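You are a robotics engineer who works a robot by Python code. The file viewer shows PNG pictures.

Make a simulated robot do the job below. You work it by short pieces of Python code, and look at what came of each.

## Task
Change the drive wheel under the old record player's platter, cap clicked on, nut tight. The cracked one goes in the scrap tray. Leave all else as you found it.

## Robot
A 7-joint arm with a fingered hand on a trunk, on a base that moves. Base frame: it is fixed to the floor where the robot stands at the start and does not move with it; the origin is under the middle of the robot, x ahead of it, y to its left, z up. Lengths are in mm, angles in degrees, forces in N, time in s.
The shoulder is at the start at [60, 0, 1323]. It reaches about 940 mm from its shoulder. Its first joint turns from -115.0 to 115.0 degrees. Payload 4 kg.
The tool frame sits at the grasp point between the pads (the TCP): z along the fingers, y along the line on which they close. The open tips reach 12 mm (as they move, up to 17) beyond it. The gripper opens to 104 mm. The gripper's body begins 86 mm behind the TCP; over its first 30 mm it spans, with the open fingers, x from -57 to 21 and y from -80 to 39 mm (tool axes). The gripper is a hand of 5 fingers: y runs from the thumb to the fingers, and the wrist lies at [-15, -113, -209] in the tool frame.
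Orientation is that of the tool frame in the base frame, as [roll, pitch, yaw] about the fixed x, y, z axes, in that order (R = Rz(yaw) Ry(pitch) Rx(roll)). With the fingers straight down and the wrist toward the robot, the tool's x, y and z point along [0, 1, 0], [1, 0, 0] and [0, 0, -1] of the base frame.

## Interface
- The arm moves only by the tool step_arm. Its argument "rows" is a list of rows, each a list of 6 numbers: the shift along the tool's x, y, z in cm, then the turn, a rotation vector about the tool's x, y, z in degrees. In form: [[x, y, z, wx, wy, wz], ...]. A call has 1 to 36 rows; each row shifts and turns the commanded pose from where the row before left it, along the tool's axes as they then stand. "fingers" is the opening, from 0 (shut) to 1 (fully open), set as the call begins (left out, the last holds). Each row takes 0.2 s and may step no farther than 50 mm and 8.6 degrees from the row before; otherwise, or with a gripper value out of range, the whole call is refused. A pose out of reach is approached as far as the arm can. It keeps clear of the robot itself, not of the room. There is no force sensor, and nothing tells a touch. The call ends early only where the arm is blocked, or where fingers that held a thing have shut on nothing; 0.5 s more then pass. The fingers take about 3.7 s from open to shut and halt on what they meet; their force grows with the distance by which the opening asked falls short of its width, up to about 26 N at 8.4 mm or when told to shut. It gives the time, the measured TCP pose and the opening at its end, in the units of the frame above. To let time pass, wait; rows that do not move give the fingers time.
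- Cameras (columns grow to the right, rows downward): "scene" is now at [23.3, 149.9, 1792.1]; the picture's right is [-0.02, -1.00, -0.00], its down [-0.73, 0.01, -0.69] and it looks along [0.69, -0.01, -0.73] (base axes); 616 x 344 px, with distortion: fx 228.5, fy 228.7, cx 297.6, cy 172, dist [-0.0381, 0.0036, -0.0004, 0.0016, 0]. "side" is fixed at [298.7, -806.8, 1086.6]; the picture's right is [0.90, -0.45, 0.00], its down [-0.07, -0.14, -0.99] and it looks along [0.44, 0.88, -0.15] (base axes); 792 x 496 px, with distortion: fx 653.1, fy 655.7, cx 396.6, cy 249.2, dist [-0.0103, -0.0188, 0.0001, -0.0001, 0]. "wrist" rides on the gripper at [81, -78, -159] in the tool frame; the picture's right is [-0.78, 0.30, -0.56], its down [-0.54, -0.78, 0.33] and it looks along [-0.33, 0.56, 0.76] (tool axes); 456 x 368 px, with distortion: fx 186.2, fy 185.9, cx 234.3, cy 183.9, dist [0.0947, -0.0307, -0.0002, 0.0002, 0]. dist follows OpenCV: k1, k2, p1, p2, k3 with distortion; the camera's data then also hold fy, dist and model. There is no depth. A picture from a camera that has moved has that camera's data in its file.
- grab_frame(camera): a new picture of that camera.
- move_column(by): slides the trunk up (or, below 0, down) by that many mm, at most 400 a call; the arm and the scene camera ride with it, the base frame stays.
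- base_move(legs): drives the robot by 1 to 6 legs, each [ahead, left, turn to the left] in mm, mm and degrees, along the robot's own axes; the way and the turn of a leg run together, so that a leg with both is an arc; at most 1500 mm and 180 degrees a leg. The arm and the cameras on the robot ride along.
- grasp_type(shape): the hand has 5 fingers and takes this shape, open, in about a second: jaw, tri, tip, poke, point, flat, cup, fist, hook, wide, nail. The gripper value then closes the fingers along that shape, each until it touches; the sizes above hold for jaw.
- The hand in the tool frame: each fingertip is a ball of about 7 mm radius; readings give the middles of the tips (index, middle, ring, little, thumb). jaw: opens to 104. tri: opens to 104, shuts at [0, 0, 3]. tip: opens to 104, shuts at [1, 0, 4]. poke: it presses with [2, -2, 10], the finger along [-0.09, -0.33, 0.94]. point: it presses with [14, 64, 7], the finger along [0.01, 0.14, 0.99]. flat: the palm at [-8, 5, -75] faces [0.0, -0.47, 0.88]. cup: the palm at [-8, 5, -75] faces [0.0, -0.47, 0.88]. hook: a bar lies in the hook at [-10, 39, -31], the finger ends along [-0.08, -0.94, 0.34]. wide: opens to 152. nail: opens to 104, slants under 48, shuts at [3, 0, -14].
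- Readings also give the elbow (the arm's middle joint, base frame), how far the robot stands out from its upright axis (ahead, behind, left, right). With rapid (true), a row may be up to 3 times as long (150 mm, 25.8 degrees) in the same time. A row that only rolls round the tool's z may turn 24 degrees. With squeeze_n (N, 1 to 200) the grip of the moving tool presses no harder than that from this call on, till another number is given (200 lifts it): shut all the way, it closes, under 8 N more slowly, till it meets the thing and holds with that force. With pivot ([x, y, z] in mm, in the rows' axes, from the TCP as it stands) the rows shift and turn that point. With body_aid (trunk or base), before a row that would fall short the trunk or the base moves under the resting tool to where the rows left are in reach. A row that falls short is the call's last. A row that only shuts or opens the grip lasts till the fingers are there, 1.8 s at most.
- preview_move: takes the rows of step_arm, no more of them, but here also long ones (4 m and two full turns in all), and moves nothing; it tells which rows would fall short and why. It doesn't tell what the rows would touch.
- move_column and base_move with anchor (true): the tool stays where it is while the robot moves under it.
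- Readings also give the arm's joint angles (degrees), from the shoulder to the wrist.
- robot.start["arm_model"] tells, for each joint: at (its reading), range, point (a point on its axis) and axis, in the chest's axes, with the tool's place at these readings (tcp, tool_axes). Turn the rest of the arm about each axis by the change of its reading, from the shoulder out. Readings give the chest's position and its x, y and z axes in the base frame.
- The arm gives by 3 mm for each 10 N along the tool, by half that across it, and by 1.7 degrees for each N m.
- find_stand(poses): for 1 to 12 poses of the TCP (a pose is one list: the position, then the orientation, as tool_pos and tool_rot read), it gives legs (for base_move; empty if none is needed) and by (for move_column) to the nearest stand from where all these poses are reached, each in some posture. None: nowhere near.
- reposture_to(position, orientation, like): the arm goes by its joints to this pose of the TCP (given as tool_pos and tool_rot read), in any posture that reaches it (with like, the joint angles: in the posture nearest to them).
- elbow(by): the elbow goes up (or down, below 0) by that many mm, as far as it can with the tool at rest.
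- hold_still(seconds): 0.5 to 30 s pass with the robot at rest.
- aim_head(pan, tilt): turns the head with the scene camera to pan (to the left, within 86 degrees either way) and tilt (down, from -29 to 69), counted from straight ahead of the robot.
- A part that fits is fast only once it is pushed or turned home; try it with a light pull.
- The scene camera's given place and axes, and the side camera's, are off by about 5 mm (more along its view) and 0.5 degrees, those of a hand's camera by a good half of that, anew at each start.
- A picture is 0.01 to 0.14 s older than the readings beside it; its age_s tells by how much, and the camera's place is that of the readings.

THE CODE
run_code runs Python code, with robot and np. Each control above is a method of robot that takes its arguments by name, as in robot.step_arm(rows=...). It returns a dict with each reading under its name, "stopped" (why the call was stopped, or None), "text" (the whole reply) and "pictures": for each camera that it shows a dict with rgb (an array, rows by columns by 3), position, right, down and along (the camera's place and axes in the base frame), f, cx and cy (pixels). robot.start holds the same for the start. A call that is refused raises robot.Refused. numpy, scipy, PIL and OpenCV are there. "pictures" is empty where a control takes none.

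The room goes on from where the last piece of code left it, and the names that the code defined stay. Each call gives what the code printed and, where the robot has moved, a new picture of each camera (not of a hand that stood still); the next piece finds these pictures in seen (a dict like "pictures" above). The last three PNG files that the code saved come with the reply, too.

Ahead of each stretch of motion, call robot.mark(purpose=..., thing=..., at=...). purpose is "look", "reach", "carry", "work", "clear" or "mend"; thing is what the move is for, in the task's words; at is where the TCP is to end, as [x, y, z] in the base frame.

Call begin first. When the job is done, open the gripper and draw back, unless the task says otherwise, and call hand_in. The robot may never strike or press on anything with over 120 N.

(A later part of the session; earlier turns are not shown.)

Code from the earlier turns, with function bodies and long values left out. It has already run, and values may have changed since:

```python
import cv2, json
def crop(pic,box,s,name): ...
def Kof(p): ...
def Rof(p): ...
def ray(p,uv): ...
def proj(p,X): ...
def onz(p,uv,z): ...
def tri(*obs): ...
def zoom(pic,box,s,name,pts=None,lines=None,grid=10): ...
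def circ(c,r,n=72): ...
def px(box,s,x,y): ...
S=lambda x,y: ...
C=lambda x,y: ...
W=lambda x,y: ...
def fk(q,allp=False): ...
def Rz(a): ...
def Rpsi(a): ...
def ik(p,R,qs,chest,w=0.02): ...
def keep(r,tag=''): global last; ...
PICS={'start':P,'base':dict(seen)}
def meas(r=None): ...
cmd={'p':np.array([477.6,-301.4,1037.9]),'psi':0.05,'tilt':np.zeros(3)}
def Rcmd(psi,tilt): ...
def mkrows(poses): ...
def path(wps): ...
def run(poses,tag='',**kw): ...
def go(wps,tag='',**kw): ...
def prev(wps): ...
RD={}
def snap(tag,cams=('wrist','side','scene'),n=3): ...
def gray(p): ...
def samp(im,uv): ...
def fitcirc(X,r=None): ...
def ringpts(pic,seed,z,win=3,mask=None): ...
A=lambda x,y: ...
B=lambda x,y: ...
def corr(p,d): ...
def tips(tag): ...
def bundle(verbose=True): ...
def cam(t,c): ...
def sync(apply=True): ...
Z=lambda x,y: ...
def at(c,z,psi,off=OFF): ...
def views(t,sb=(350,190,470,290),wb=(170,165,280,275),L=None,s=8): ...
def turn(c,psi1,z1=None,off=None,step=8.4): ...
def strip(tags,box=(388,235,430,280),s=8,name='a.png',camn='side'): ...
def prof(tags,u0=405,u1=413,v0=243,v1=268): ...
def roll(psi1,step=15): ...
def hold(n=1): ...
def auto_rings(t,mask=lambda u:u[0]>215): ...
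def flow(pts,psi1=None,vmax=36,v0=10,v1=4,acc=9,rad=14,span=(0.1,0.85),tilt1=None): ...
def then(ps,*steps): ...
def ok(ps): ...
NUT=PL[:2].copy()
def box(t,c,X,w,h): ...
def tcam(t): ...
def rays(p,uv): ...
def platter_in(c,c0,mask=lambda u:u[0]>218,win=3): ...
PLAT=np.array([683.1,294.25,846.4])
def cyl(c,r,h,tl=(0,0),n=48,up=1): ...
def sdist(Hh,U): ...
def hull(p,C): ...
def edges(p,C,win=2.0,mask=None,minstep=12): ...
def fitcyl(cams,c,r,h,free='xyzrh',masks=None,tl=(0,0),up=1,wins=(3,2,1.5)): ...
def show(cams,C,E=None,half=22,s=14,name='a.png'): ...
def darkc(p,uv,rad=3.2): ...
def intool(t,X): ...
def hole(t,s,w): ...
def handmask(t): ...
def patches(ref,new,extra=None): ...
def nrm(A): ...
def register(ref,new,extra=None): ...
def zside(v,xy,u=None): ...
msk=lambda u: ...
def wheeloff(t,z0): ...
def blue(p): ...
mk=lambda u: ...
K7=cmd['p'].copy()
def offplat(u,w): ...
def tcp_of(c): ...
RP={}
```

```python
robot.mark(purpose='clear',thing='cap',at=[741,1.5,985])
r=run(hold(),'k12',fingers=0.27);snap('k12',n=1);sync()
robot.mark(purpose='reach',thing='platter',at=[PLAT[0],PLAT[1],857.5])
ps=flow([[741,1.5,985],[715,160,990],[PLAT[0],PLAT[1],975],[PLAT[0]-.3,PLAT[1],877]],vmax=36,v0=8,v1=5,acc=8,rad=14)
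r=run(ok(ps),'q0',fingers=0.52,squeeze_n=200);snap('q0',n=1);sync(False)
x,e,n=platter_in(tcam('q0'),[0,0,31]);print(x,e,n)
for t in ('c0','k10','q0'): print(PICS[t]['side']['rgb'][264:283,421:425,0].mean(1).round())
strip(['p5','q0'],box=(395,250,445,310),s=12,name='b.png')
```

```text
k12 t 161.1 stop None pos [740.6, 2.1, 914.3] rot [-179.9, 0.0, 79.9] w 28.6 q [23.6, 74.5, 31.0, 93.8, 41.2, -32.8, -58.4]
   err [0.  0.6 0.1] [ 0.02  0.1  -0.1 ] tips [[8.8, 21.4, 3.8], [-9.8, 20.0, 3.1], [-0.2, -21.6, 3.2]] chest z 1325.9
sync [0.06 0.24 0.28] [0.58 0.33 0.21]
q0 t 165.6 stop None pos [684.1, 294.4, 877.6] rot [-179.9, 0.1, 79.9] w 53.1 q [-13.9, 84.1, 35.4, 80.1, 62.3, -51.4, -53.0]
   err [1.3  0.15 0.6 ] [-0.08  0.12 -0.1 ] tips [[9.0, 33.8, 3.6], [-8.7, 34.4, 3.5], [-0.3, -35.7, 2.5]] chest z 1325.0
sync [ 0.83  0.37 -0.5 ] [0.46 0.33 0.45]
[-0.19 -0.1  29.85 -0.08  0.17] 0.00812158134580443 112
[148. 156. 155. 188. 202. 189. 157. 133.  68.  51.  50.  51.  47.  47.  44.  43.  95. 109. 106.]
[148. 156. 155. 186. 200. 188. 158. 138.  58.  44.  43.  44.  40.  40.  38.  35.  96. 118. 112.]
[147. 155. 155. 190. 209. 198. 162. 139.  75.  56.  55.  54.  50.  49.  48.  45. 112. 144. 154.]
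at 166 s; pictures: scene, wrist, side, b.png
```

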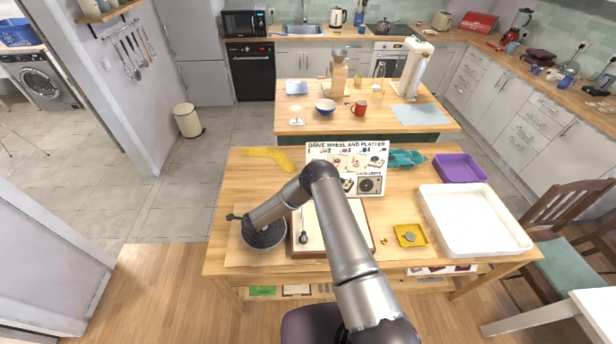

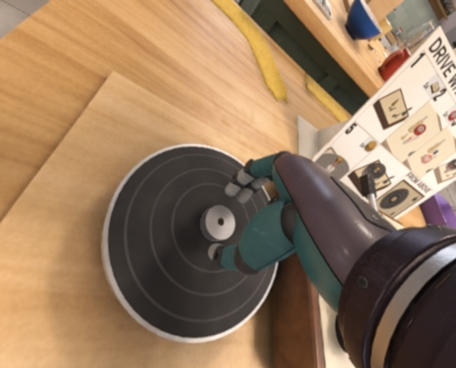

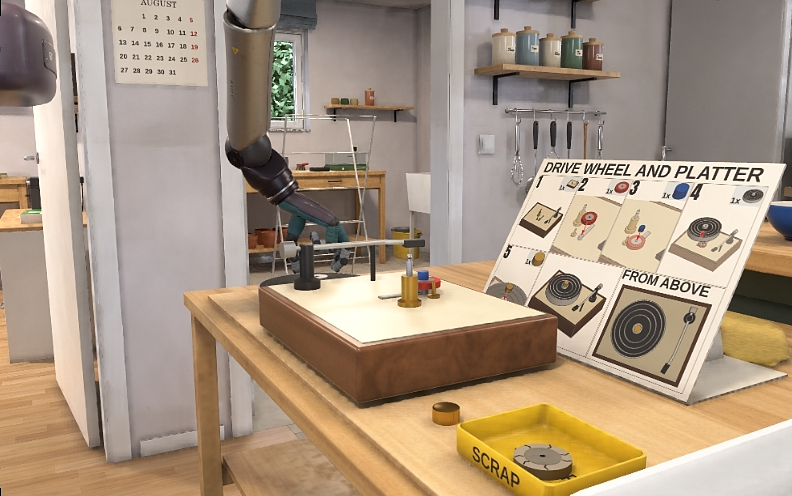

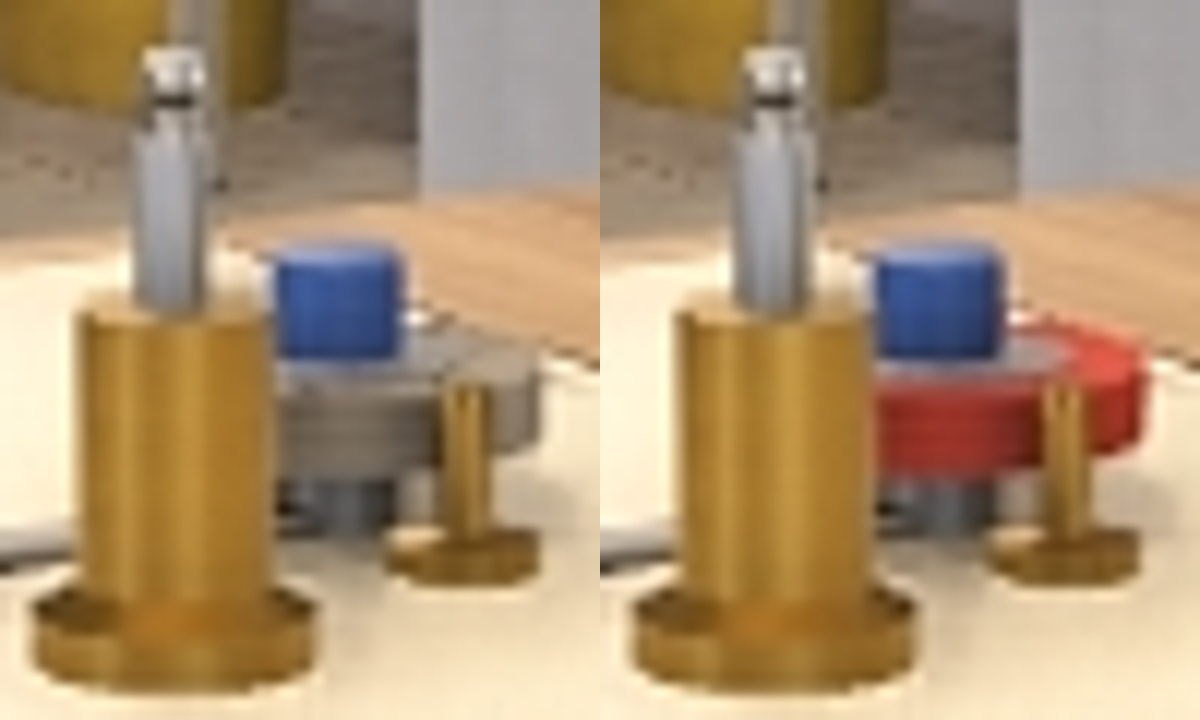

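```python
def pin_(t,z=11):
    x,e,n=platter_in(tcam(t),[0,0,z]);print('   in hand',t,x,n);return x
r=run(flow([cmd['p']+Rpsi(-10)@[-.3,0,19.0]],rad=0,v0=6,v1=2,acc=3),'q1');snap('q1',n=1);pin_('q1')
r=run(hold(2),'q2',fingers=0.0,squeeze_n=14);snap('q2',n=1);pin_('q2')
robot.mark(purpose='carry',thing='platter',at=[*NUT,936.5])
r=go([(cmd['p']+[0,0,12],None,3)],'q3');snap('q3',n=1);a=pin_('q3')
if a[2]<12:
    r=go([(cmd['p']+[0,3,30],None,5)],'q4');snap('q4',n=1);pin_('q4')
    strip(['q1','q2','q3','q4'],box=(200,180,260,260),s=6,name='c.png',camn='wrist')
```

```text
q1 t 166.8 stop None pos [683.2, 294.4, 857.7] rot [-179.9, 0.1, 79.9] w 53.1 q [-14.5, 86.5, 34.5, 77.9, 61.1, -50.6, -52.2]
   err [ 0.45  0.45 -0.3 ] [-0.08  0.12 -0.1 ] tips [[9.0, 33.8, 3.6], [-8.7, 34.4, 3.5], [-0.3, -35.7, 2.5]] chest z 1325.0
   in hand q1 [ 0.2  -0.79 11.25 -0.12 -0.04] 101
q2 t 169.1 stop None pos [683.2, 294.4, 857.3] rot [-179.9, 0.1, 79.9] w 30.4 q [-14.5, 86.6, 34.5, 77.8, 61.1, -50.6, -52.1]
   err [ 0.45  0.45 -0.7 ] [-0.08  0.12 -0.1 ] tips [[8.9, 20.5, 4.4], [-9.5, 21.4, 3.8], [0.0, -23.9, 3.3]] chest z 1325.0
   in hand q2 [ 0.2  -0.78 10.64 -0.17 -0.36] 101
q3 t 170.6 stop None pos [683.7, 294.3, 870.3] rot [-180.0, 0.1, 79.8] w 20.5 q [-14.2, 84.9, 34.9, 79.4, 61.9, -51.0, -52.5]
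   err [0.95 0.35 0.3 ] [-0.1   0.02 -0.2 ] tips [[7.9, 10.5, 2.1], [-8.7, 13.7, 0.6], [0.4, -5.7, -1.6]] chest z 1325.0
   in hand q3 [-1.38 -1.12 23.5  -0.09  0.11] 108
at 171 s; pictures: scene, wrist, side
```

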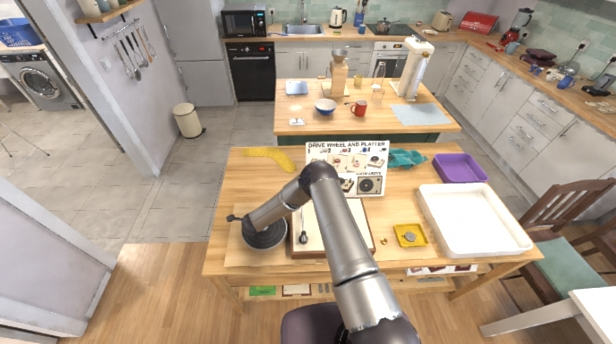

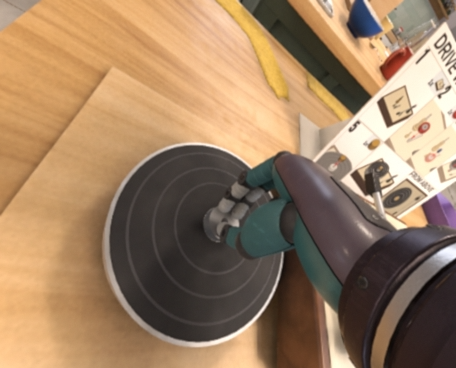

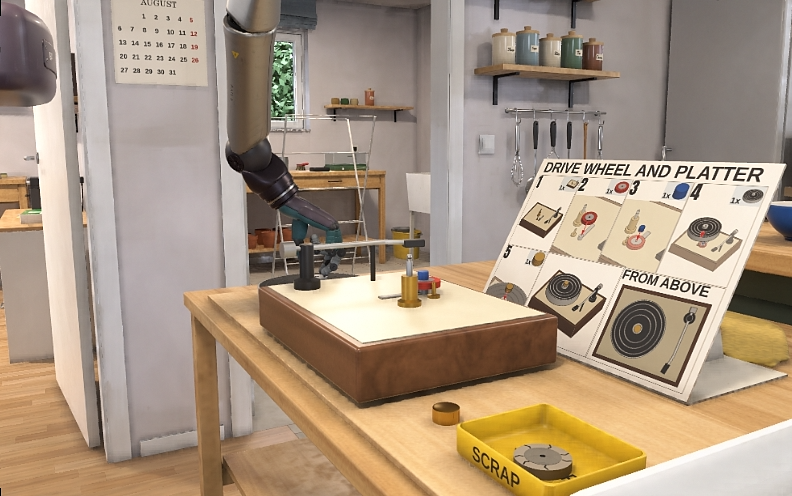

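```python
for t in ('n1','n2','n3','n4','n5','n6','n7','n8','n9'): pin_(t,25)
def shift(a,b,boxes=((20,10,200,130),(400,10,600,140),(200,5,400,120))):
    out=[]
    for x0,y0,x1,y1 in boxes:
        A=gray(PICS[a]['scene'])[y0:y1,x0:x1].astype(np.float32);B=gray(PICS[b]['scene'])[y0:y1,x0:x1].astype(np.float32)
        _,M=cv2.findTransformECC(A,B,np.eye(2,3,dtype=np.float32),cv2.MOTION_TRANSLATION,(3,100,1e-7),None,3);out.append(M[:,2])
    return np.round(out,3).tolist()
for a,b in (('n1','n3'),('n9','n6'),('n9','p0'),('p0','p1'),('p1','p2'),('p1','p3'),('p1','p4'),('k7','k8'),('k10','k11'),('w1','w3'),('q1','q2'),('q1','q3')): print(a,b,shift(a,b),RD[a]['chest axes'][2][0],RD[b]['chest axes'][2][0])
d=snap('q3b',n=1);pin_('q3b',23)
strip(['q1','q2','q3','q3b'],box=(200,180,260,260),s=6,name='c.png',camn='wrist');strip(['q1','q2','q3'],box=(295,240,350,290),s=8,name='b.png')
print(RD['q2']['fingertips'],RD['q3']['fingertips'],RD['p2']['fingertips'],RD['p4']['fingertips'])
```

```text
in hand n1 [-0.33  0.53 23.87 -0.07 -0.16] 108
   in hand n2 [-0.85  0.11 24.38  0.44  0.26] 108
   in hand n3 [-1.34  0.27 25.29 -0.03  0.01] 108
   in hand n4 [-1.01 -0.12 25.93  0.39  0.17] 108
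   in hand n5 [-1.61 -0.02 25.57  0.18  0.02] 108
   in hand n6 [-1.47  0.69 26.24 -0.16  0.35] 108
   in hand n7 [-1.61  0.52 26.86  0.22  0.13] 108
   in hand n8 [-0.93  0.61 23.88  0.29 -0.25] 108
   in hand n9 [-0.23  0.29 26.84 -0.39  0.19] 110
n1 n3 [[-0.04100000113248825, -0.00800000037997961], [0.0729999989271164, 0.01899999938905239], [0.024000000208616257, -0.017000000923871994]] 0.0018 0.0022
n9 n6 [[-0.012000000104308128, -0.054999999701976776], [0.032999999821186066, -0.010999999940395355], [0.017999999225139618, -0.04600000008940697]] 0.0018 0.002
n9 p0 [[0.08399999886751175, 0.07000000029802322], [-0.07500000298023224, 0.07999999821186066], [0.0, 0.10199999809265137]] 0.0018 0.0016
p0 p1 [[-0.03200000151991844, -0.019999999552965164], [-0.0, -0.014000000432133675], [-0.003000000026077032, -0.004999999888241291]] 0.0016 0.0017
p1 p2 [[-0.0430000014603138, -0.032999999821186066], [0.03200000151991844, -0.027000000700354576], [-0.010999999940395355, -0.026000000536441803]] 0.0017 0.0018
p1 p3 [[-0.14800000190734863, -0.13199999928474426], [0.1589999943971634, -0.18000000715255737], [-0.024000000208616257, -0.21799999475479126]] 0.0017 0.0022
p1 p4 [[-0.12600000202655792, -0.14100000262260437], [0.14100000262260437, -0.15600000321865082], [-0.019999999552965164, -0.17299999296665192]] 0.0017 0.0022
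k7 k8 [[0.3580000102519989, 0.39899998903274536], [-0.41499999165534973, 0.3140000104904175], [-0.05000000074505806, 0.3930000066757202]] 0.0019 0.0
k10 k11 [[-0.03200000151991844, -0.054999999701976776], [0.004000000189989805, -0.024000000208616257], [0.009999999776482582, -0.004000000189989805]] 0.002 0.0021
w1 w3 [[-0.010999999940395355, 0.02500000037252903], [-0.050999999046325684, -0.026000000536441803], [-0.03700000047683716, 0.003000000026077032]] 0.002 0.0019
q1 q2 [[-0.010999999940395355, -0.028999999165534973], [0.014000000432133675, 0.008999999612569809], [0.01600000075995922, -0.026000000536441803]] 0.0019 0.002
q1 q3 [[-0.02800000086426735, 0.014000000432133675], [-0.00800000037997961, -0.0], [-0.007000000216066837, 0.003000000026077032]] 0.0019 0.0018
   in hand q3b [-1.57 -1.11 23.33 -0.07  0.27] 108
[[8.9, 20.5, 4.4], [-9.5, 21.4, 3.8], [-23.9, -6.5, -63.1], [-36.2, -7.0, -69.2], [0.0, -23.9, 3.3]] [[7.9, 10.5, 2.1], [-8.7, 13.7, 0.6], [-25.0, -4.9, -66.6], [-37.1, -6.5, -69.8], [0.4, -5.7, -1.6]] [[9.5, 20.0, 3.9], [-8.1, 20.6, 3.9], [-25.7, -5.3, -63.1], [-36.1, -5.8, -68.8], [1.2, -22.4, 3.5]] [[9.2, 20.3, 3.6], [-10.3, 20.6, 4.0], [-25.3, -3.7, -65.9], [-37.8, -5.7, -70.7], [1.4, -20.5, 2.8]]
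at 171 s; pictures: c.png, b.png
```

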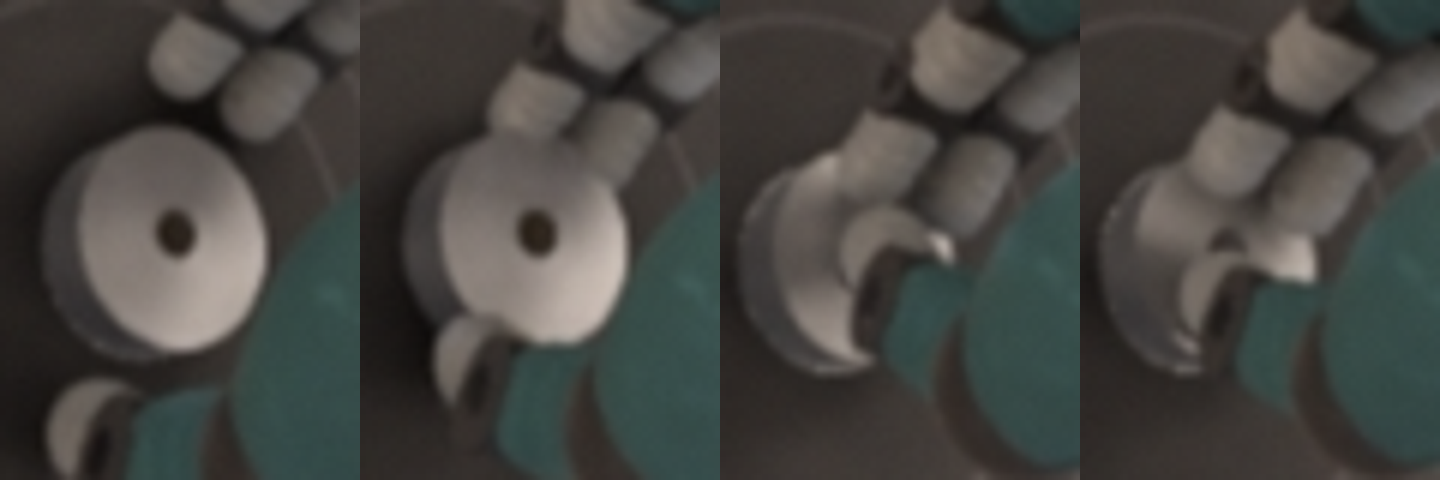

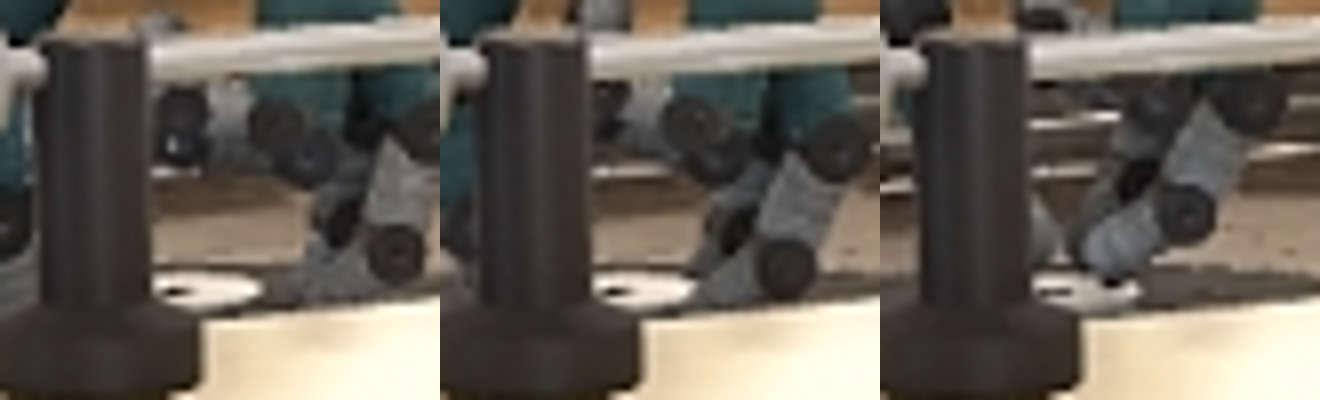

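```python
robot.mark(purpose='mend',thing='platter',at=[PLAT[0],PLAT[1],861])
r=run(hold(),'r0',fingers=0.5,squeeze_n=200);snap('r0',('wrist',),n=1);x=pin_('r0',23);sync()
r=run(flow([cmd['p']+Rpsi(-10)@[x[0],x[1]+.2,x[2]-10.8]],rad=0,v0=6,v1=2,acc=3),'r1');snap('r1',n=1);pin_('r1')
r=run(hold(2),'r2',fingers=0.0);snap('r2',n=1);pin_('r2')
r=go([(cmd['p']+[0,0,5],None,1.7)],'r3');snap('r3',n=1);a=pin_('r3');print(r['chest axes'][2])
def watch(tag,n,dt=0.5):
    global last
    for i in range(n):
        last=r=robot.hold_still(seconds=dt);snap(f'{tag}{i}',('wrist',),n=1);a=platter_in(tcam(f'{tag}{i}'),[0,0,12])[0]
        print(r['time'],a,r['width'],[r['fingertips'][k] for k in (0,1,4)],r['chest axes'][2][:2])
        if a[2]>14: break
if a[2]<14: watch('rh',8,0.8)
```

```text
r0 t 172.0 stop None pos [683.6, 294.6, 870.0] rot [-179.9, 0.1, 79.9] w 52.5 q [-14.2, 84.9, 34.9, 79.4, 61.9, -51.0, -52.6]
   err [0.85 0.65 0.  ] [-0.08  0.12 -0.1 ] tips [[9.6, 33.3, 4.1], [-9.9, 33.4, 4.2], [-0.6, -33.8, 2.9]] chest z 1325.0
   in hand r0 [-1.55 -0.9  23.19 -0.02  0.13] 108
sync [ 0.68  0.58 -0.28] [0.27 0.57 0.13]
r1 t 173.0 stop None pos [681.9, 293.7, 858.1] rot [-179.9, 0.1, 79.9] w 52.6 q [-14.5, 86.5, 34.2, 78.1, 61.0, -50.5, -51.8]
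   err [-0.56  0.57  0.77] [-0.08  0.12 -0.1 ] tips [[9.6, 33.3, 4.1], [-9.9, 33.4, 4.2], [-0.6, -33.8, 2.9]] chest z 1325.0
   in hand r1 [-0.11 -0.93 10.65 -0.22 -0.12] 101
r2 t 175.1 stop None pos [683.7, 293.9, 858.0] rot [-179.8, -0.1, 80.0] w 25.4 q [-14.5, 86.5, 34.2, 78.1, 60.9, -50.4, -51.8]
   err [1.24 0.77 0.67] [0.13 0.18 0.  ] tips [[9.1, 18.9, 3.2], [-9.5, 20.0, 3.7], [-0.2, -22.5, 2.3]] chest z 1325.0
   in hand r2 [-0.72 -1.07 10.2  -0.22 -0.08] 100
r3 t 176.3 stop None pos [682.3, 292.2, 859.4] rot [-179.8, 0.0, 79.9] w 24.4 q [-14.4, 86.0, 34.3, 78.7, 61.1, -50.6, -51.7]
   err [-0.16 -0.93 -2.93] [ 0.03  0.2  -0.1 ] tips [[9.1, 18.9, 3.2], [-9.5, 20.0, 3.7], [-0.2, -22.5, 2.3]] chest z 1324.9
   in hand r3 [-1.15 -1.13 10.47 -0.63 -1.3 ] 100
[0.0025, 0.0018, 1.0]
177.1 [-1.11 -1.11 10.79 -0.55 -0.78] 24.4 [[9.1, 18.9, 3.2], [-9.5, 20.0, 3.7], [-0.2, -22.5, 2.3]] [0.0025, 0.0019]
177.9 [-1.1  -1.09 10.88 -0.52 -0.71] 24.4 [[9.1, 18.9, 3.2], [-9.5, 20.0, 3.7], [-0.2, -22.5, 2.3]] [0.0025, 0.0019]
178.7 [-1.12 -1.13 10.89 -0.48 -0.49] 24.4 [[9.1, 18.9, 3.2], [-9.5, 20.0, 3.7], [-0.2, -22.5, 2.3]] [0.0025, 0.0019]
179.5 [-1.74 -1.14 10.78 -0.45 -0.87] 24.3 [[9.1, 18.9, 3.2], [-9.5, 20.0, 3.7], [-1.4, -22.4, 2.3]] [0.0025, 0.0019]
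180.3 [-1.75 -1.13 10.73 -0.45 -1.1 ] 24.3 [[9.1, 18.9, 3.2], [-9.5, 20.0, 3.7], [-1.4, -22.4, 2.3]] [0.0025, 0.0019]
181.1 [-1.93 -1.15 11.41  0.01 -0.6 ] 23.6 [[8.6, 19.2, 4.7], [-9.5, 20.0, 3.7], [-1.4, -22.4, 2.3]] [0.0025, 0.0019]
181.9 [-1.92 -1.19 11.25  0.01 -0.72] 23.6 [[8.6, 19.2, 4.7], [-9.5, 20.0, 3.7], [-1.4, -22.4, 2.3]] [0.0025, 0.0019]
182.7 [-1.93 -1.15 11.17 -0.07 -0.9 ] 23.6 [[8.6, 19.2, 4.7], [-9.5, 20.0, 3.7], [-1.4, -22.4, 2.3]] [0.0025, 0.0019]
at 183 s; pictures: scene, wrist, side
```

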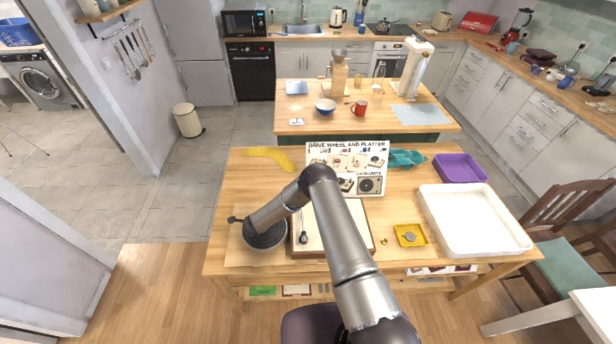

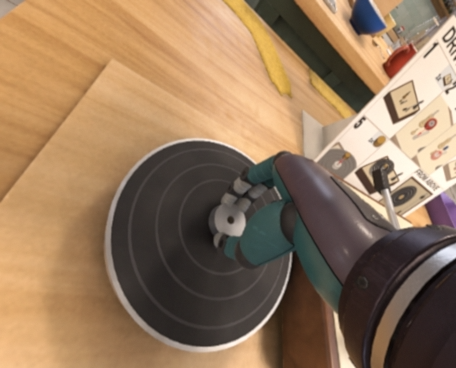

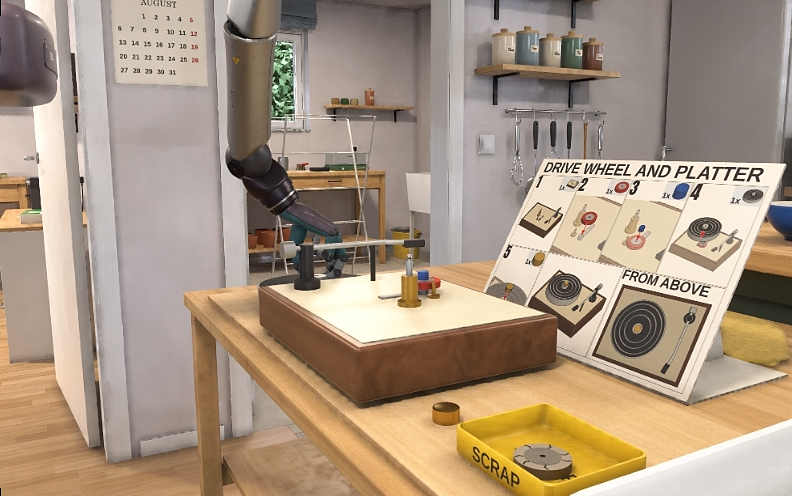

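```python
B0=cmd['p']+[0,0,4]
for i,dy in enumerate((55,0)):
    r=run(flow(([B0] if i==0 else [])+[B0+[0,dy,0]],vmax=28,v0=5,v1=5,acc=5,rad=0),f'rm{i}');snap(f'rm{i}',n=1);a=pin_(f'rm{i}',12);print(r['chest axes'][2])
    if a[2]>14 or r['stopped']: break
strip(['r2','rh7']+[f'rm{k}' for k in range(i+1)],box=(200,180,260,260),s=6,name='c.png',camn='wrist')
```

```text
rm0 t 184.3 stop None pos [683.8, 347.5, 866.3] rot [-179.9, 0.1, 79.8] w 23.5 q [-20.3, 87.9, 36.8, 70.9, 67.2, -52.7, -57.0]
   err [ 1.34 -0.63 -0.03] [-0.08  0.12 -0.2 ] tips [[8.6, 19.2, 4.7], [-9.5, 20.0, 3.7], [0.3, -23.3, 2.3]] chest z 1324.9
   in hand rm0 [-1.56 -1.22 11.16 -0.19 -1.81] 100
[0.0025, 0.0022, 1.0]
rm1 t 186.1 stop None pos [683.9, 293.3, 866.8] rot [-180.0, 0.1, 79.9] w 22.9 q [-14.0, 85.1, 34.8, 79.6, 61.4, -51.0, -52.0]
   err [1.44 0.17 0.47] [-0.1   0.02 -0.1 ] tips [[9.0, 18.5, 4.3], [-7.4, 20.0, 4.1], [-0.7, -22.7, 3.8]] chest z 1324.5
   in hand rm1 [-1.16 -1.09 11.35  0.23 -0.38] 100
[0.0025, 0.0019, 1.0]
at 186 s; pictures: scene, wrist, side, c.png
```

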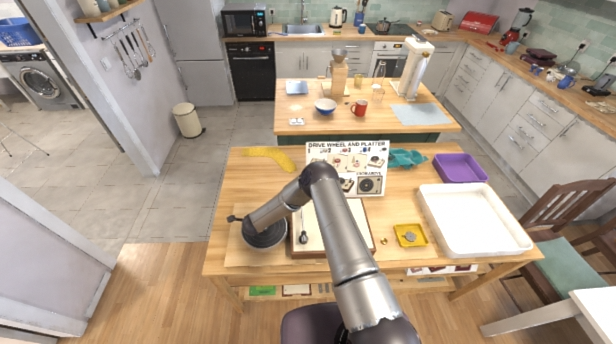

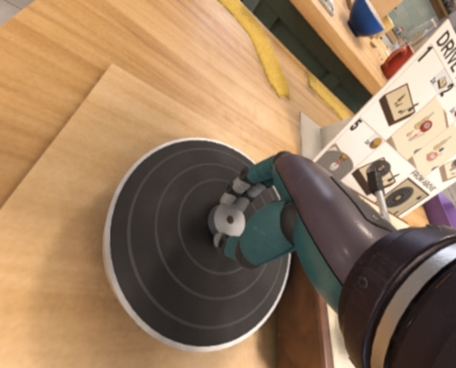

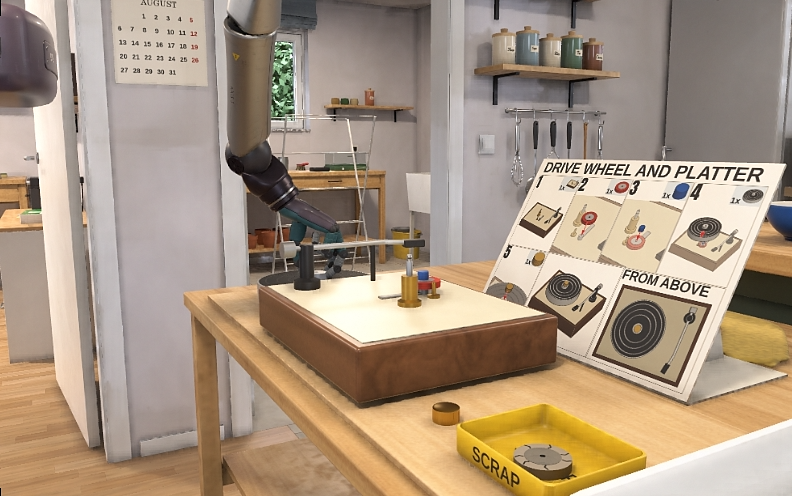

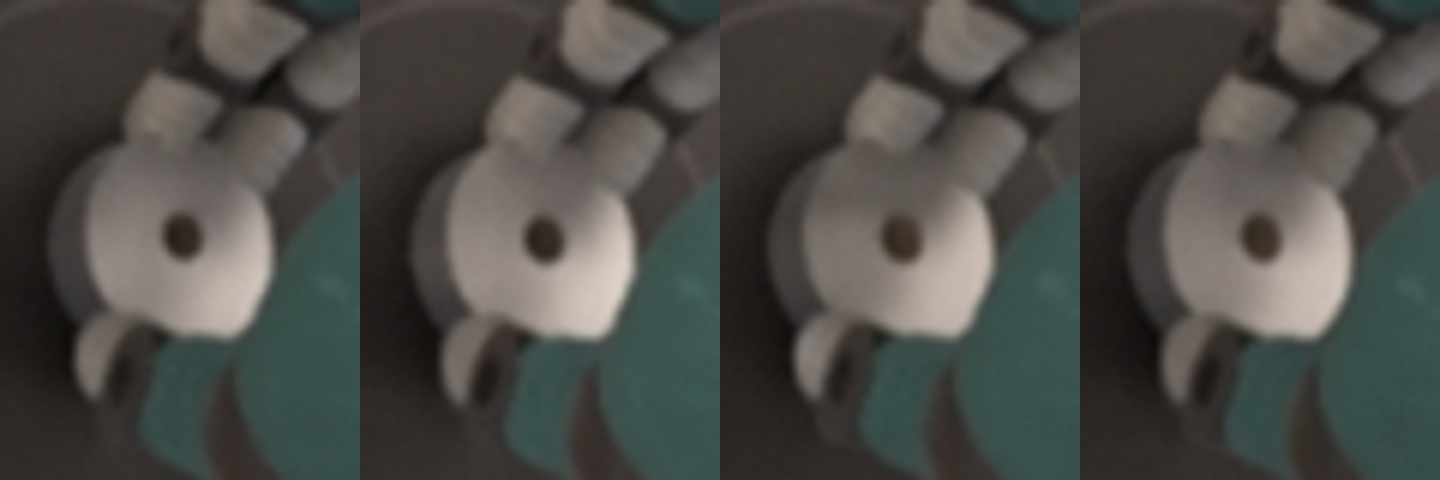

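```python
watch('rj',24,0.7)
```

```text
186.8 [-1.18 -1.12 11.33  0.18 -0.62] 22.9 [[9.0, 18.5, 4.3], [-7.4, 20.0, 4.1], [-0.7, -22.7, 3.8]] [0.0025, 0.0019]
187.5 [-0.95 -1.13 11.57  0.2  -0.39] 22.9 [[9.0, 18.5, 4.3], [-7.4, 20.0, 4.1], [-0.4, -23.2, 2.7]] [0.0025, 0.0019]
188.2 [-0.79 -1.21 11.5   0.09 -0.67] 22.9 [[9.0, 18.5, 4.3], [-9.0, 20.3, 4.0], [-0.4, -23.2, 2.7]] [0.0025, 0.0019]
188.9 [-0.02 -1.44 11.17 -0.32 -1.24] 22.4 [[9.0, 18.5, 4.3], [-9.3, 18.9, 3.8], [2.1, -23.3, 2.7]] [0.0025, 0.0019]
189.6 [-0.39 -1.4  11.02 -0.15 -1.35] 22.4 [[9.0, 18.5, 4.3], [-9.7, 21.0, 3.8], [1.0, -22.8, 2.7]] [0.0025, 0.0019]
190.3 [-0.42 -1.4  11.44 -0.07 -0.92] 22.4 [[9.0, 18.5, 4.3], [-9.7, 21.0, 3.8], [1.0, -22.8, 2.7]] [0.0025, 0.0019]
191.0 [-0.39 -1.43 11.19  0.04 -1.11] 22.4 [[9.0, 18.5, 4.3], [-9.7, 21.0, 3.8], [1.0, -22.8, 2.7]] [0.0025, 0.0019]
191.7 [-0.41 -1.42 11.05 -0.09 -1.27] 22.4 [[9.0, 18.5, 4.3], [-9.7, 21.0, 3.8], [1.0, -22.8, 2.7]] [0.0025, 0.0019]
192.4 [-0.81 -1.39 11.02 -0.2  -1.43] 22.5 [[9.0, 18.5, 4.3], [-9.7, 21.0, 3.8], [-0.5, -22.2, 3.1]] [0.0025, 0.0019]
193.1 [-0.8  -1.37 11.15 -0.12 -1.22] 22.5 [[9.0, 18.5, 4.3], [-9.7, 21.0, 3.8], [-0.5, -22.2, 3.1]] [0.0025, 0.0019]
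193.8 [-0.79 -1.4  11.21 -0.06 -1.15] 22.5 [[9.0, 18.5, 4.3], [-9.7, 21.0, 3.8], [-0.5, -22.2, 3.1]] [0.0025, 0.0019]
194.5 [-0.8  -1.38 11.14 -0.12 -1.27] 22.5 [[9.0, 18.5, 4.3], [-9.7, 21.0, 3.8], [-0.5, -22.2, 3.1]] [0.0025, 0.0019]
195.2 [-0.78 -1.4  11.07 -0.01 -1.22] 22.5 [[9.0, 18.5, 4.3], [-9.7, 21.0, 3.8], [-0.5, -22.2, 3.1]] [0.0025, 0.0019]
195.9 [-0.8  -1.35 11.23 -0.05 -1.19] 22.5 [[9.0, 18.5, 4.3], [-9.7, 21.0, 3.8], [-0.5, -22.2, 3.1]] [0.0025, 0.0019]
196.6 [-0.8  -1.37 11.25 -0.1  -1.14] 22.5 [[9.0, 18.5, 4.3], [-9.7, 21.0, 3.8], [-0.5, -22.2, 3.1]] [0.0025, 0.0019]
197.3 [-0.8  -1.37 11.41 -0.14 -1.  ] 22.5 [[9.0, 18.5, 4.3], [-9.7, 21.0, 3.8], [-0.5, -22.2, 3.1]] [0.0025, 0.0019]
198.0 [-0.79 -1.38 11.24 -0.11 -1.11] 22.5 [[9.0, 18.5, 4.3], [-9.7, 21.0, 3.8], [-0.5, -22.2, 3.1]] [0.0025, 0.0019]
198.7 [-0.79 -1.4  11.02 -0.09 -1.39] 22.5 [[9.0, 18.5, 4.3], [-9.7, 21.0, 3.8], [-0.5, -22.2, 3.1]] [0.0025, 0.0019]
199.4 [-0.79 -1.37 11.19 -0.13 -1.32] 22.5 [[9.0, 18.5, 4.3], [-9.7, 21.0, 3.8], [-0.5, -22.2, 3.1]] [0.0025, 0.0019]
200.1 [-0.57 -1.41 11.5   0.06 -0.84] 22.5 [[9.0, 18.5, 4.3], [-9.7, 21.0, 3.8], [1.0, -23.3, 3.5]] [0.0025, 0.0019]
200.8 [-0.58 -1.44 11.32  0.   -0.91] 22.5 [[9.0, 18.5, 4.3], [-9.7, 21.0, 3.8], [1.0, -23.3, 3.5]] [0.0025, 0.0019]
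201.5 [-0.59 -1.39 11.38 -0.1  -1.02] 22.5 [[9.0, 18.5, 4.3], [-9.7, 21.0, 3.8], [1.0, -23.3, 3.5]] [0.0025, 0.0019]
202.2 [-0.6  -1.42 11.27 -0.   -1.06] 22.5 [[9.0, 18.5, 4.3], [-9.7, 21.0, 3.8], [1.0, -23.3, 3.5]] [0.0025, 0.0019]
202.9 [-0.59 -1.42 11.42  0.05 -0.82] 22.5 [[9.0, 18.5, 4.3], [-9.7, 21.0, 3.8], [1.0, -23.3, 3.5]] [0.0025, 0.0019]
at 203 s; pictures: scene, wrist, side
```

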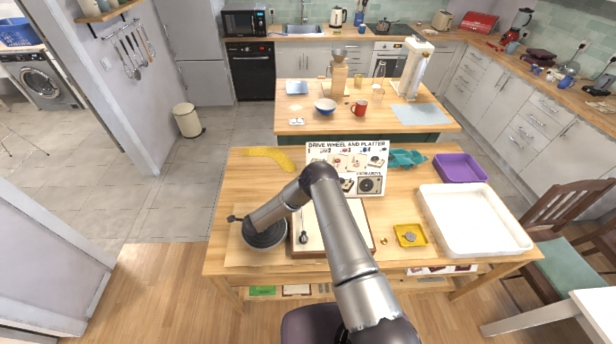

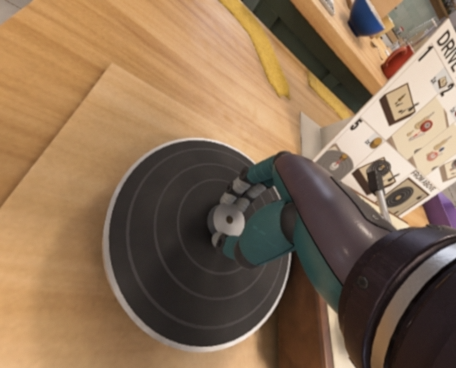

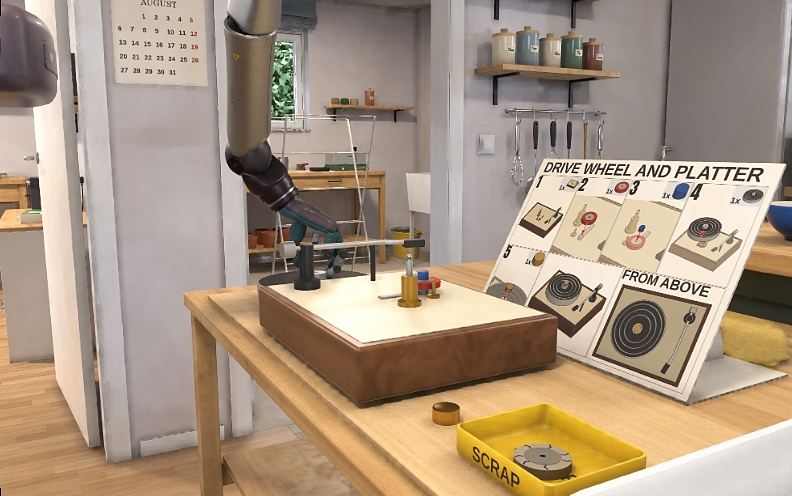

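```python
sync()
robot.mark(purpose='carry',thing='platter',at=[*NUT,936.5])
T=at([690.5,-52.8],1013,-10,np.array([-.6,-1.4,0]))
ps=flow([[cmd['p'][0],cmd['p'][1],990],[685,262,1016],[T[0],T[1],1016]],vmax=13,v0=3,v1=3,acc=2,rad=14)
print(len(ps));good=True
for i,(a,b) in enumerate(((0,8),(8,18),(18,30),(30,len(ps)))):
    r=run(ok(ps[a:b]),f's{i}');snap(f's{i}',n=1);x=pin_(f's{i}',12)
    if r['stopped'] or x[2]>12.2 or abs(x[0])>2.5 or np.hypot(*x[3:])>3: good=False;print('halt',b);break
views(f's{i}',sb=(300,170,520,340),wb=(180,170,280,275),s=5)
```

```text
sync [ 0.46 -0.07  0.29] [0.62 0.39 0.28]
41
s0 t 204.9 stop None pos [682.0, 293.0, 942.8] rot [-179.9, 0.1, 79.9] w 22.5 q [-11.7, 74.8, 37.7, 87.0, 67.9, -52.8, -56.2]
   err [-0.92 -0.06  0.04] [-0.08  0.12 -0.1 ] tips [[9.0, 18.5, 4.3], [-9.7, 21.0, 3.8], [1.0, -23.3, 3.5]] chest z 1324.5
   in hand s0 [-0.6  -1.44 11.35  0.08 -0.98] 101
s1 t 207.4 stop None pos [684.6, 217.1, 1016.9] rot [-179.9, 0.0, 79.8] w 22.4 q [0.0, 61.9, 39.9, 100.3, 69.4, -49.4, -59.6]
   err [-1.41  0.58  0.9 ] [ 0.02  0.1  -0.2 ] tips [[9.0, 18.5, 4.3], [-9.7, 21.0, 3.8], [1.0, -23.2, 3.6]] chest z 1324.0
   in hand s1 [-1.06 -1.38 11.26 -0.09 -1.42] 101
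s2 t 210.4 stop None pos [688.5, 60.5, 1016.3] rot [-180.0, 0.1, 79.8] w 22.4 q [19.8, 57.0, 35.9, 110.4, 54.2, -38.1, -57.7]
   err [-0.94 -1.74  0.3 ] [-0.1   0.02 -0.2 ] tips [[9.0, 18.5, 4.3], [-9.7, 21.0, 3.8], [1.0, -23.2, 3.6]] chest z 1325.3
   in hand s2 [-0.79 -1.41 11.4   0.07 -0.64] 101
s3 t 213.8 stop None pos [692.4, -52.7, 1016.0] rot [-179.9, 0.0, 79.9] w 22.4 q [34.2, 55.5, 32.6, 110.5, 43.4, -27.4, -59.7]
   err [ 0.42 -0.25  0.  ] [ 0.02  0.1  -0.1 ] tips [[9.0, 18.5, 4.3], [-9.7, 21.0, 3.8], [1.3, -22.9, 3.4]] chest z 1324.4
   in hand s3 [-0.66 -1.47 11.35 -0.   -0.8 ] 101
at 214 s; pictures: scene, wrist, side, a.png, b.png
```

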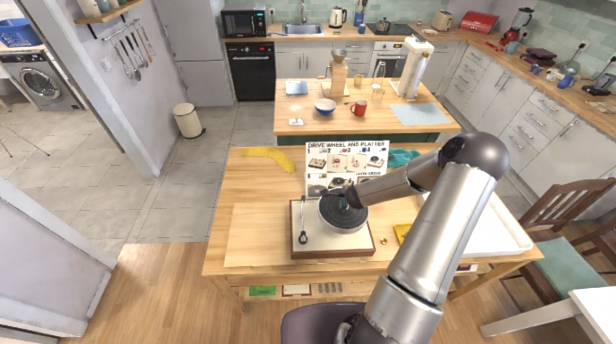

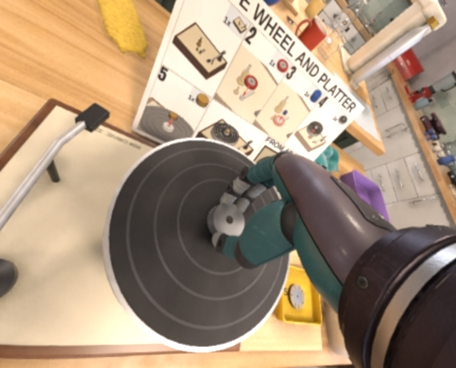

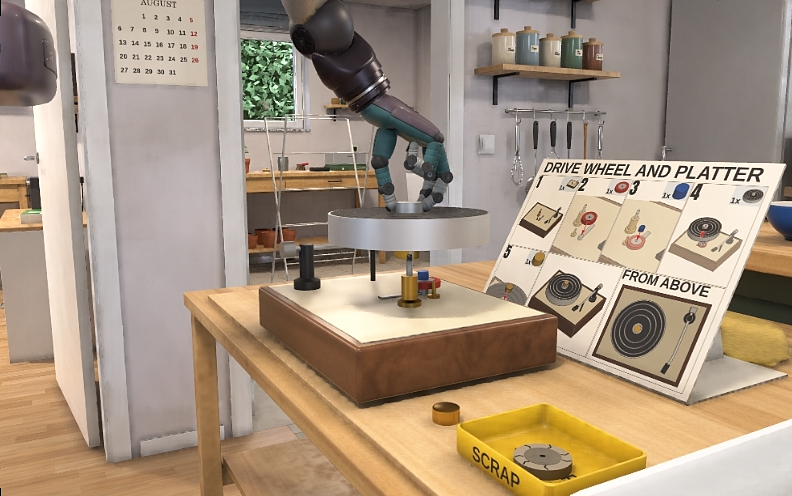

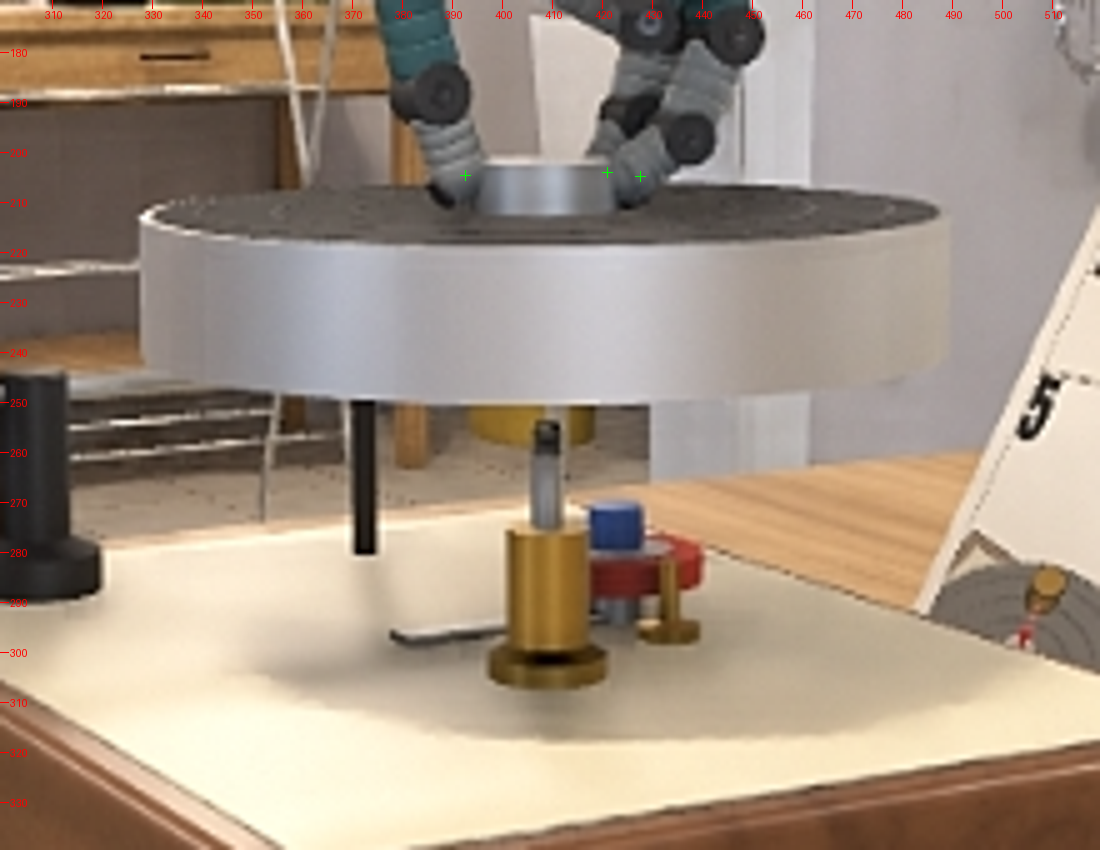

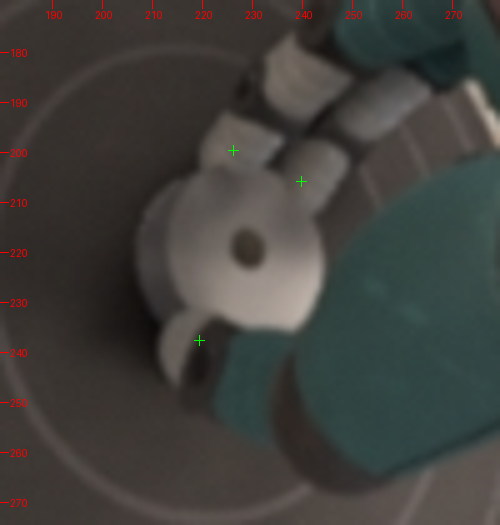

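```python
REF=platter_in(cam('p0','wrist'),[*NUT,925.9])[0];print('ref',REF)
def platoff(t):
    n=register('p0',t,offplat);p,R=tcp_of(n);x=platter_in(n,[*REF[:2],p[2]-11.3])[0];d=x-REF
    bot=d[:2]+7.4*np.radians([-d[4],d[3]]);print('   off',d,'hole bottom',bot);return d,bot
d,bot=platoff('s3')
tl=-Rpsi(-10).T@np.array([d[3],d[4],0])*.8;print(tl)
r=run(flow([[cmd['p'][0]-d[0]*.7,cmd['p'][1]-d[1]*.7,970]],vmax=10,v0=3,v1=2,acc=1.5,rad=0,tilt1=[tl[0],tl[1],0]),'s4');snap('s4',n=1);pin_('s4');d,bot=platoff('s4')
strip(['p2','s4'],box=(378,222,440,282),s=10,name='b.png')
```

```text
ref [691.51 -52.91 926.34   0.02  -0.15]
s3 n 6 120 d [ 0.62 -0.88  0.09 -0.02  0.02 -0.08] med 0.104
   off [-0.94 -0.14 78.82 -0.89  0.31] hole bottom [-0.98 -0.25]
[-0.12  0.75  0.  ]
s4 t 216.0 stop None pos [692.2, -52.3, 970.6] rot [180.0, -0.6, 79.8] w 22.4 q [35.4, 64.0, 33.0, 107.8, 35.0, -31.1, -56.0]
   err [-0.44  0.06  0.6 ] [-0.12  0.15 -0.2 ] tips [[9.0, 18.5, 4.3], [-9.7, 21.0, 3.8], [1.3, -22.9, 3.4]] chest z 1324.4
   in hand s4 [-0.74 -1.48 11.58  0.01 -0.86] 101
s4 n 12 127 d [ 0.04 -1.4  -0.33 -0.12  0.11 -0.01] med 0.065
   off [-0.67 -0.23 32.99 -0.33  0.03] hole bottom [-0.68 -0.27]
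at 216 s; pictures: scene, wrist, side, b.png
```

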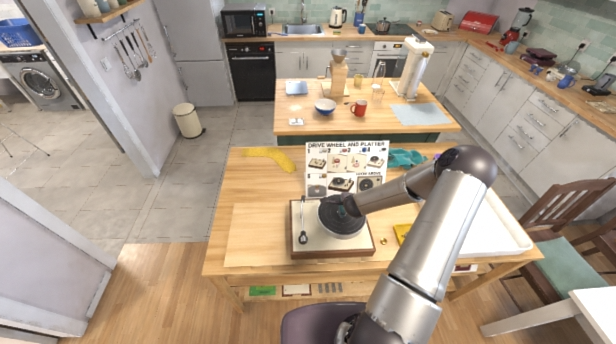

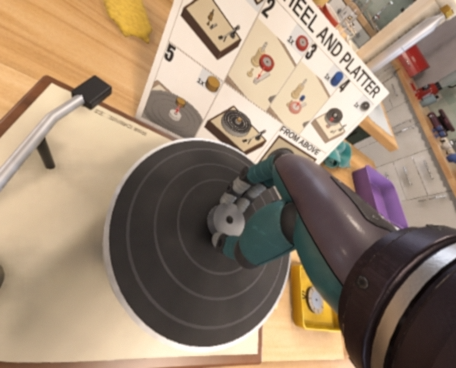

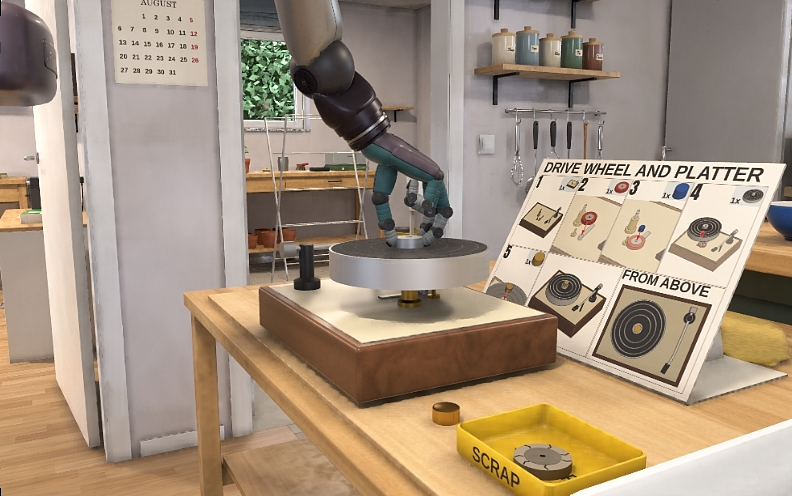

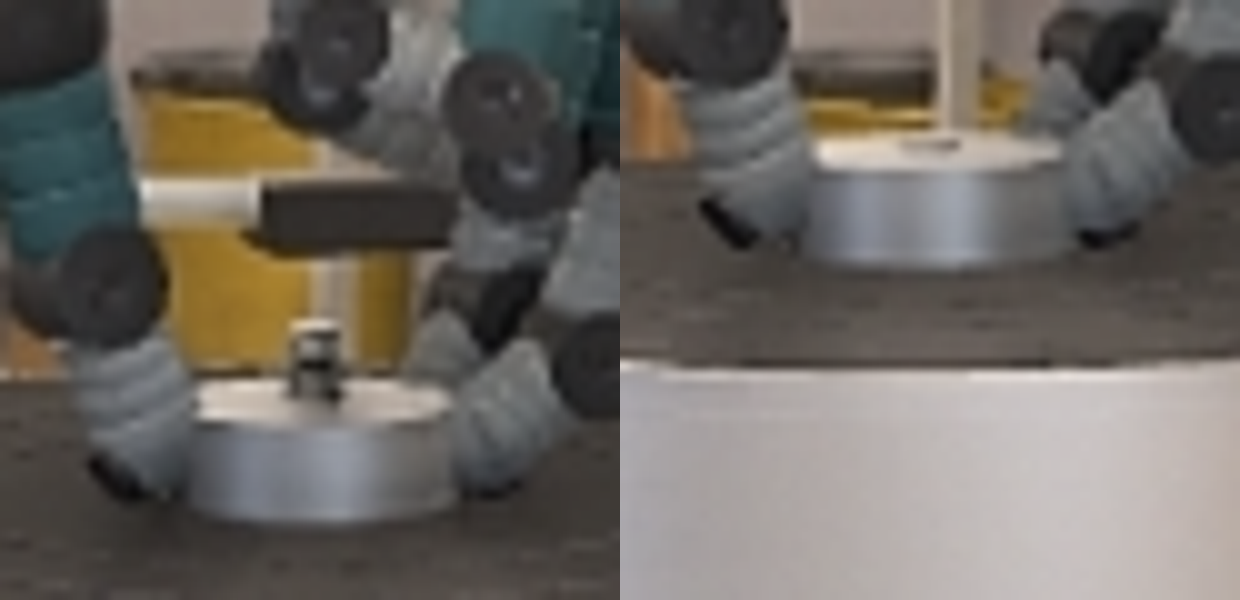

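```python
S4=cmd['p']+[.7,.25,0];print(last['chest axes'][2])
r=go([(S4+[0,0,-2],None,3),(S4+[0,0,-11],None,1.8)],'s5');snap('s5',n=1);x=pin_('s5');d,bot=platoff('s5');print(r['chest axes'][2])
if d[2]<23.2 and np.hypot(*d[3:])<2:
    r=go([(S4+[0,0,-34.5],None,3)],'s6');snap('s6',n=1);x=pin_('s6');d,bot=platoff('s6');print(r['chest axes'][2])
    strip(['p2','s6'],box=(378,222,440,282),s=10,name='b.png')
```

```text
[0.0023, -0.0001, 1.0]
s5 t 217.5 stop None pos [691.8, -52.0, 959.4] rot [180.0, -0.6, 79.9] w 22.4 q [35.2, 65.8, 32.8, 106.9, 33.8, -31.7, -55.5]
   err [-1.54  0.11  0.4 ] [-0.12  0.15 -0.1 ] tips [[9.0, 18.5, 4.3], [-9.7, 21.0, 3.8], [1.3, -22.9, 3.4]] chest z 1324.4
   in hand s5 [-0.72 -1.48 11.09 -0.09 -1.3 ] 101
s5 n 8 128 d [ 0.24 -0.61 -1.06 -0.06 -0.    0.04] med 0.062
   off [ 0.56  0.25 22.84 -0.81 -0.  ] hole bottom [0.56 0.15]
[0.0023, -0.0001, 1.0]
s6 t 219.5 stop None pos [692.0, -52.5, 937.5] rot [179.9, -0.6, 79.9] w 22.4 q [35.8, 70.3, 33.2, 104.9, 31.0, -33.5, -55.5]
   err [-1.34 -0.39  2.  ] [-0.14  0.05 -0.1 ] tips [[9.0, 18.5, 4.3], [-9.7, 21.0, 3.8], [-0.5, -22.4, 3.4]] chest z 1324.9
   in hand s6 [-0.85 -1.49 11.39  0.21 -0.35] 101
s6 n 9 113 d [ 1.01 -1.71  0.85  0.05  0.12  0.08] med 0.079
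   off [ 0.47  0.65 -0.45 -0.04  0.08] hole bottom [0.46 0.65]
[0.002, -0.0002, 1.0]
at 219 s; pictures: scene, wrist, side, b.png
```

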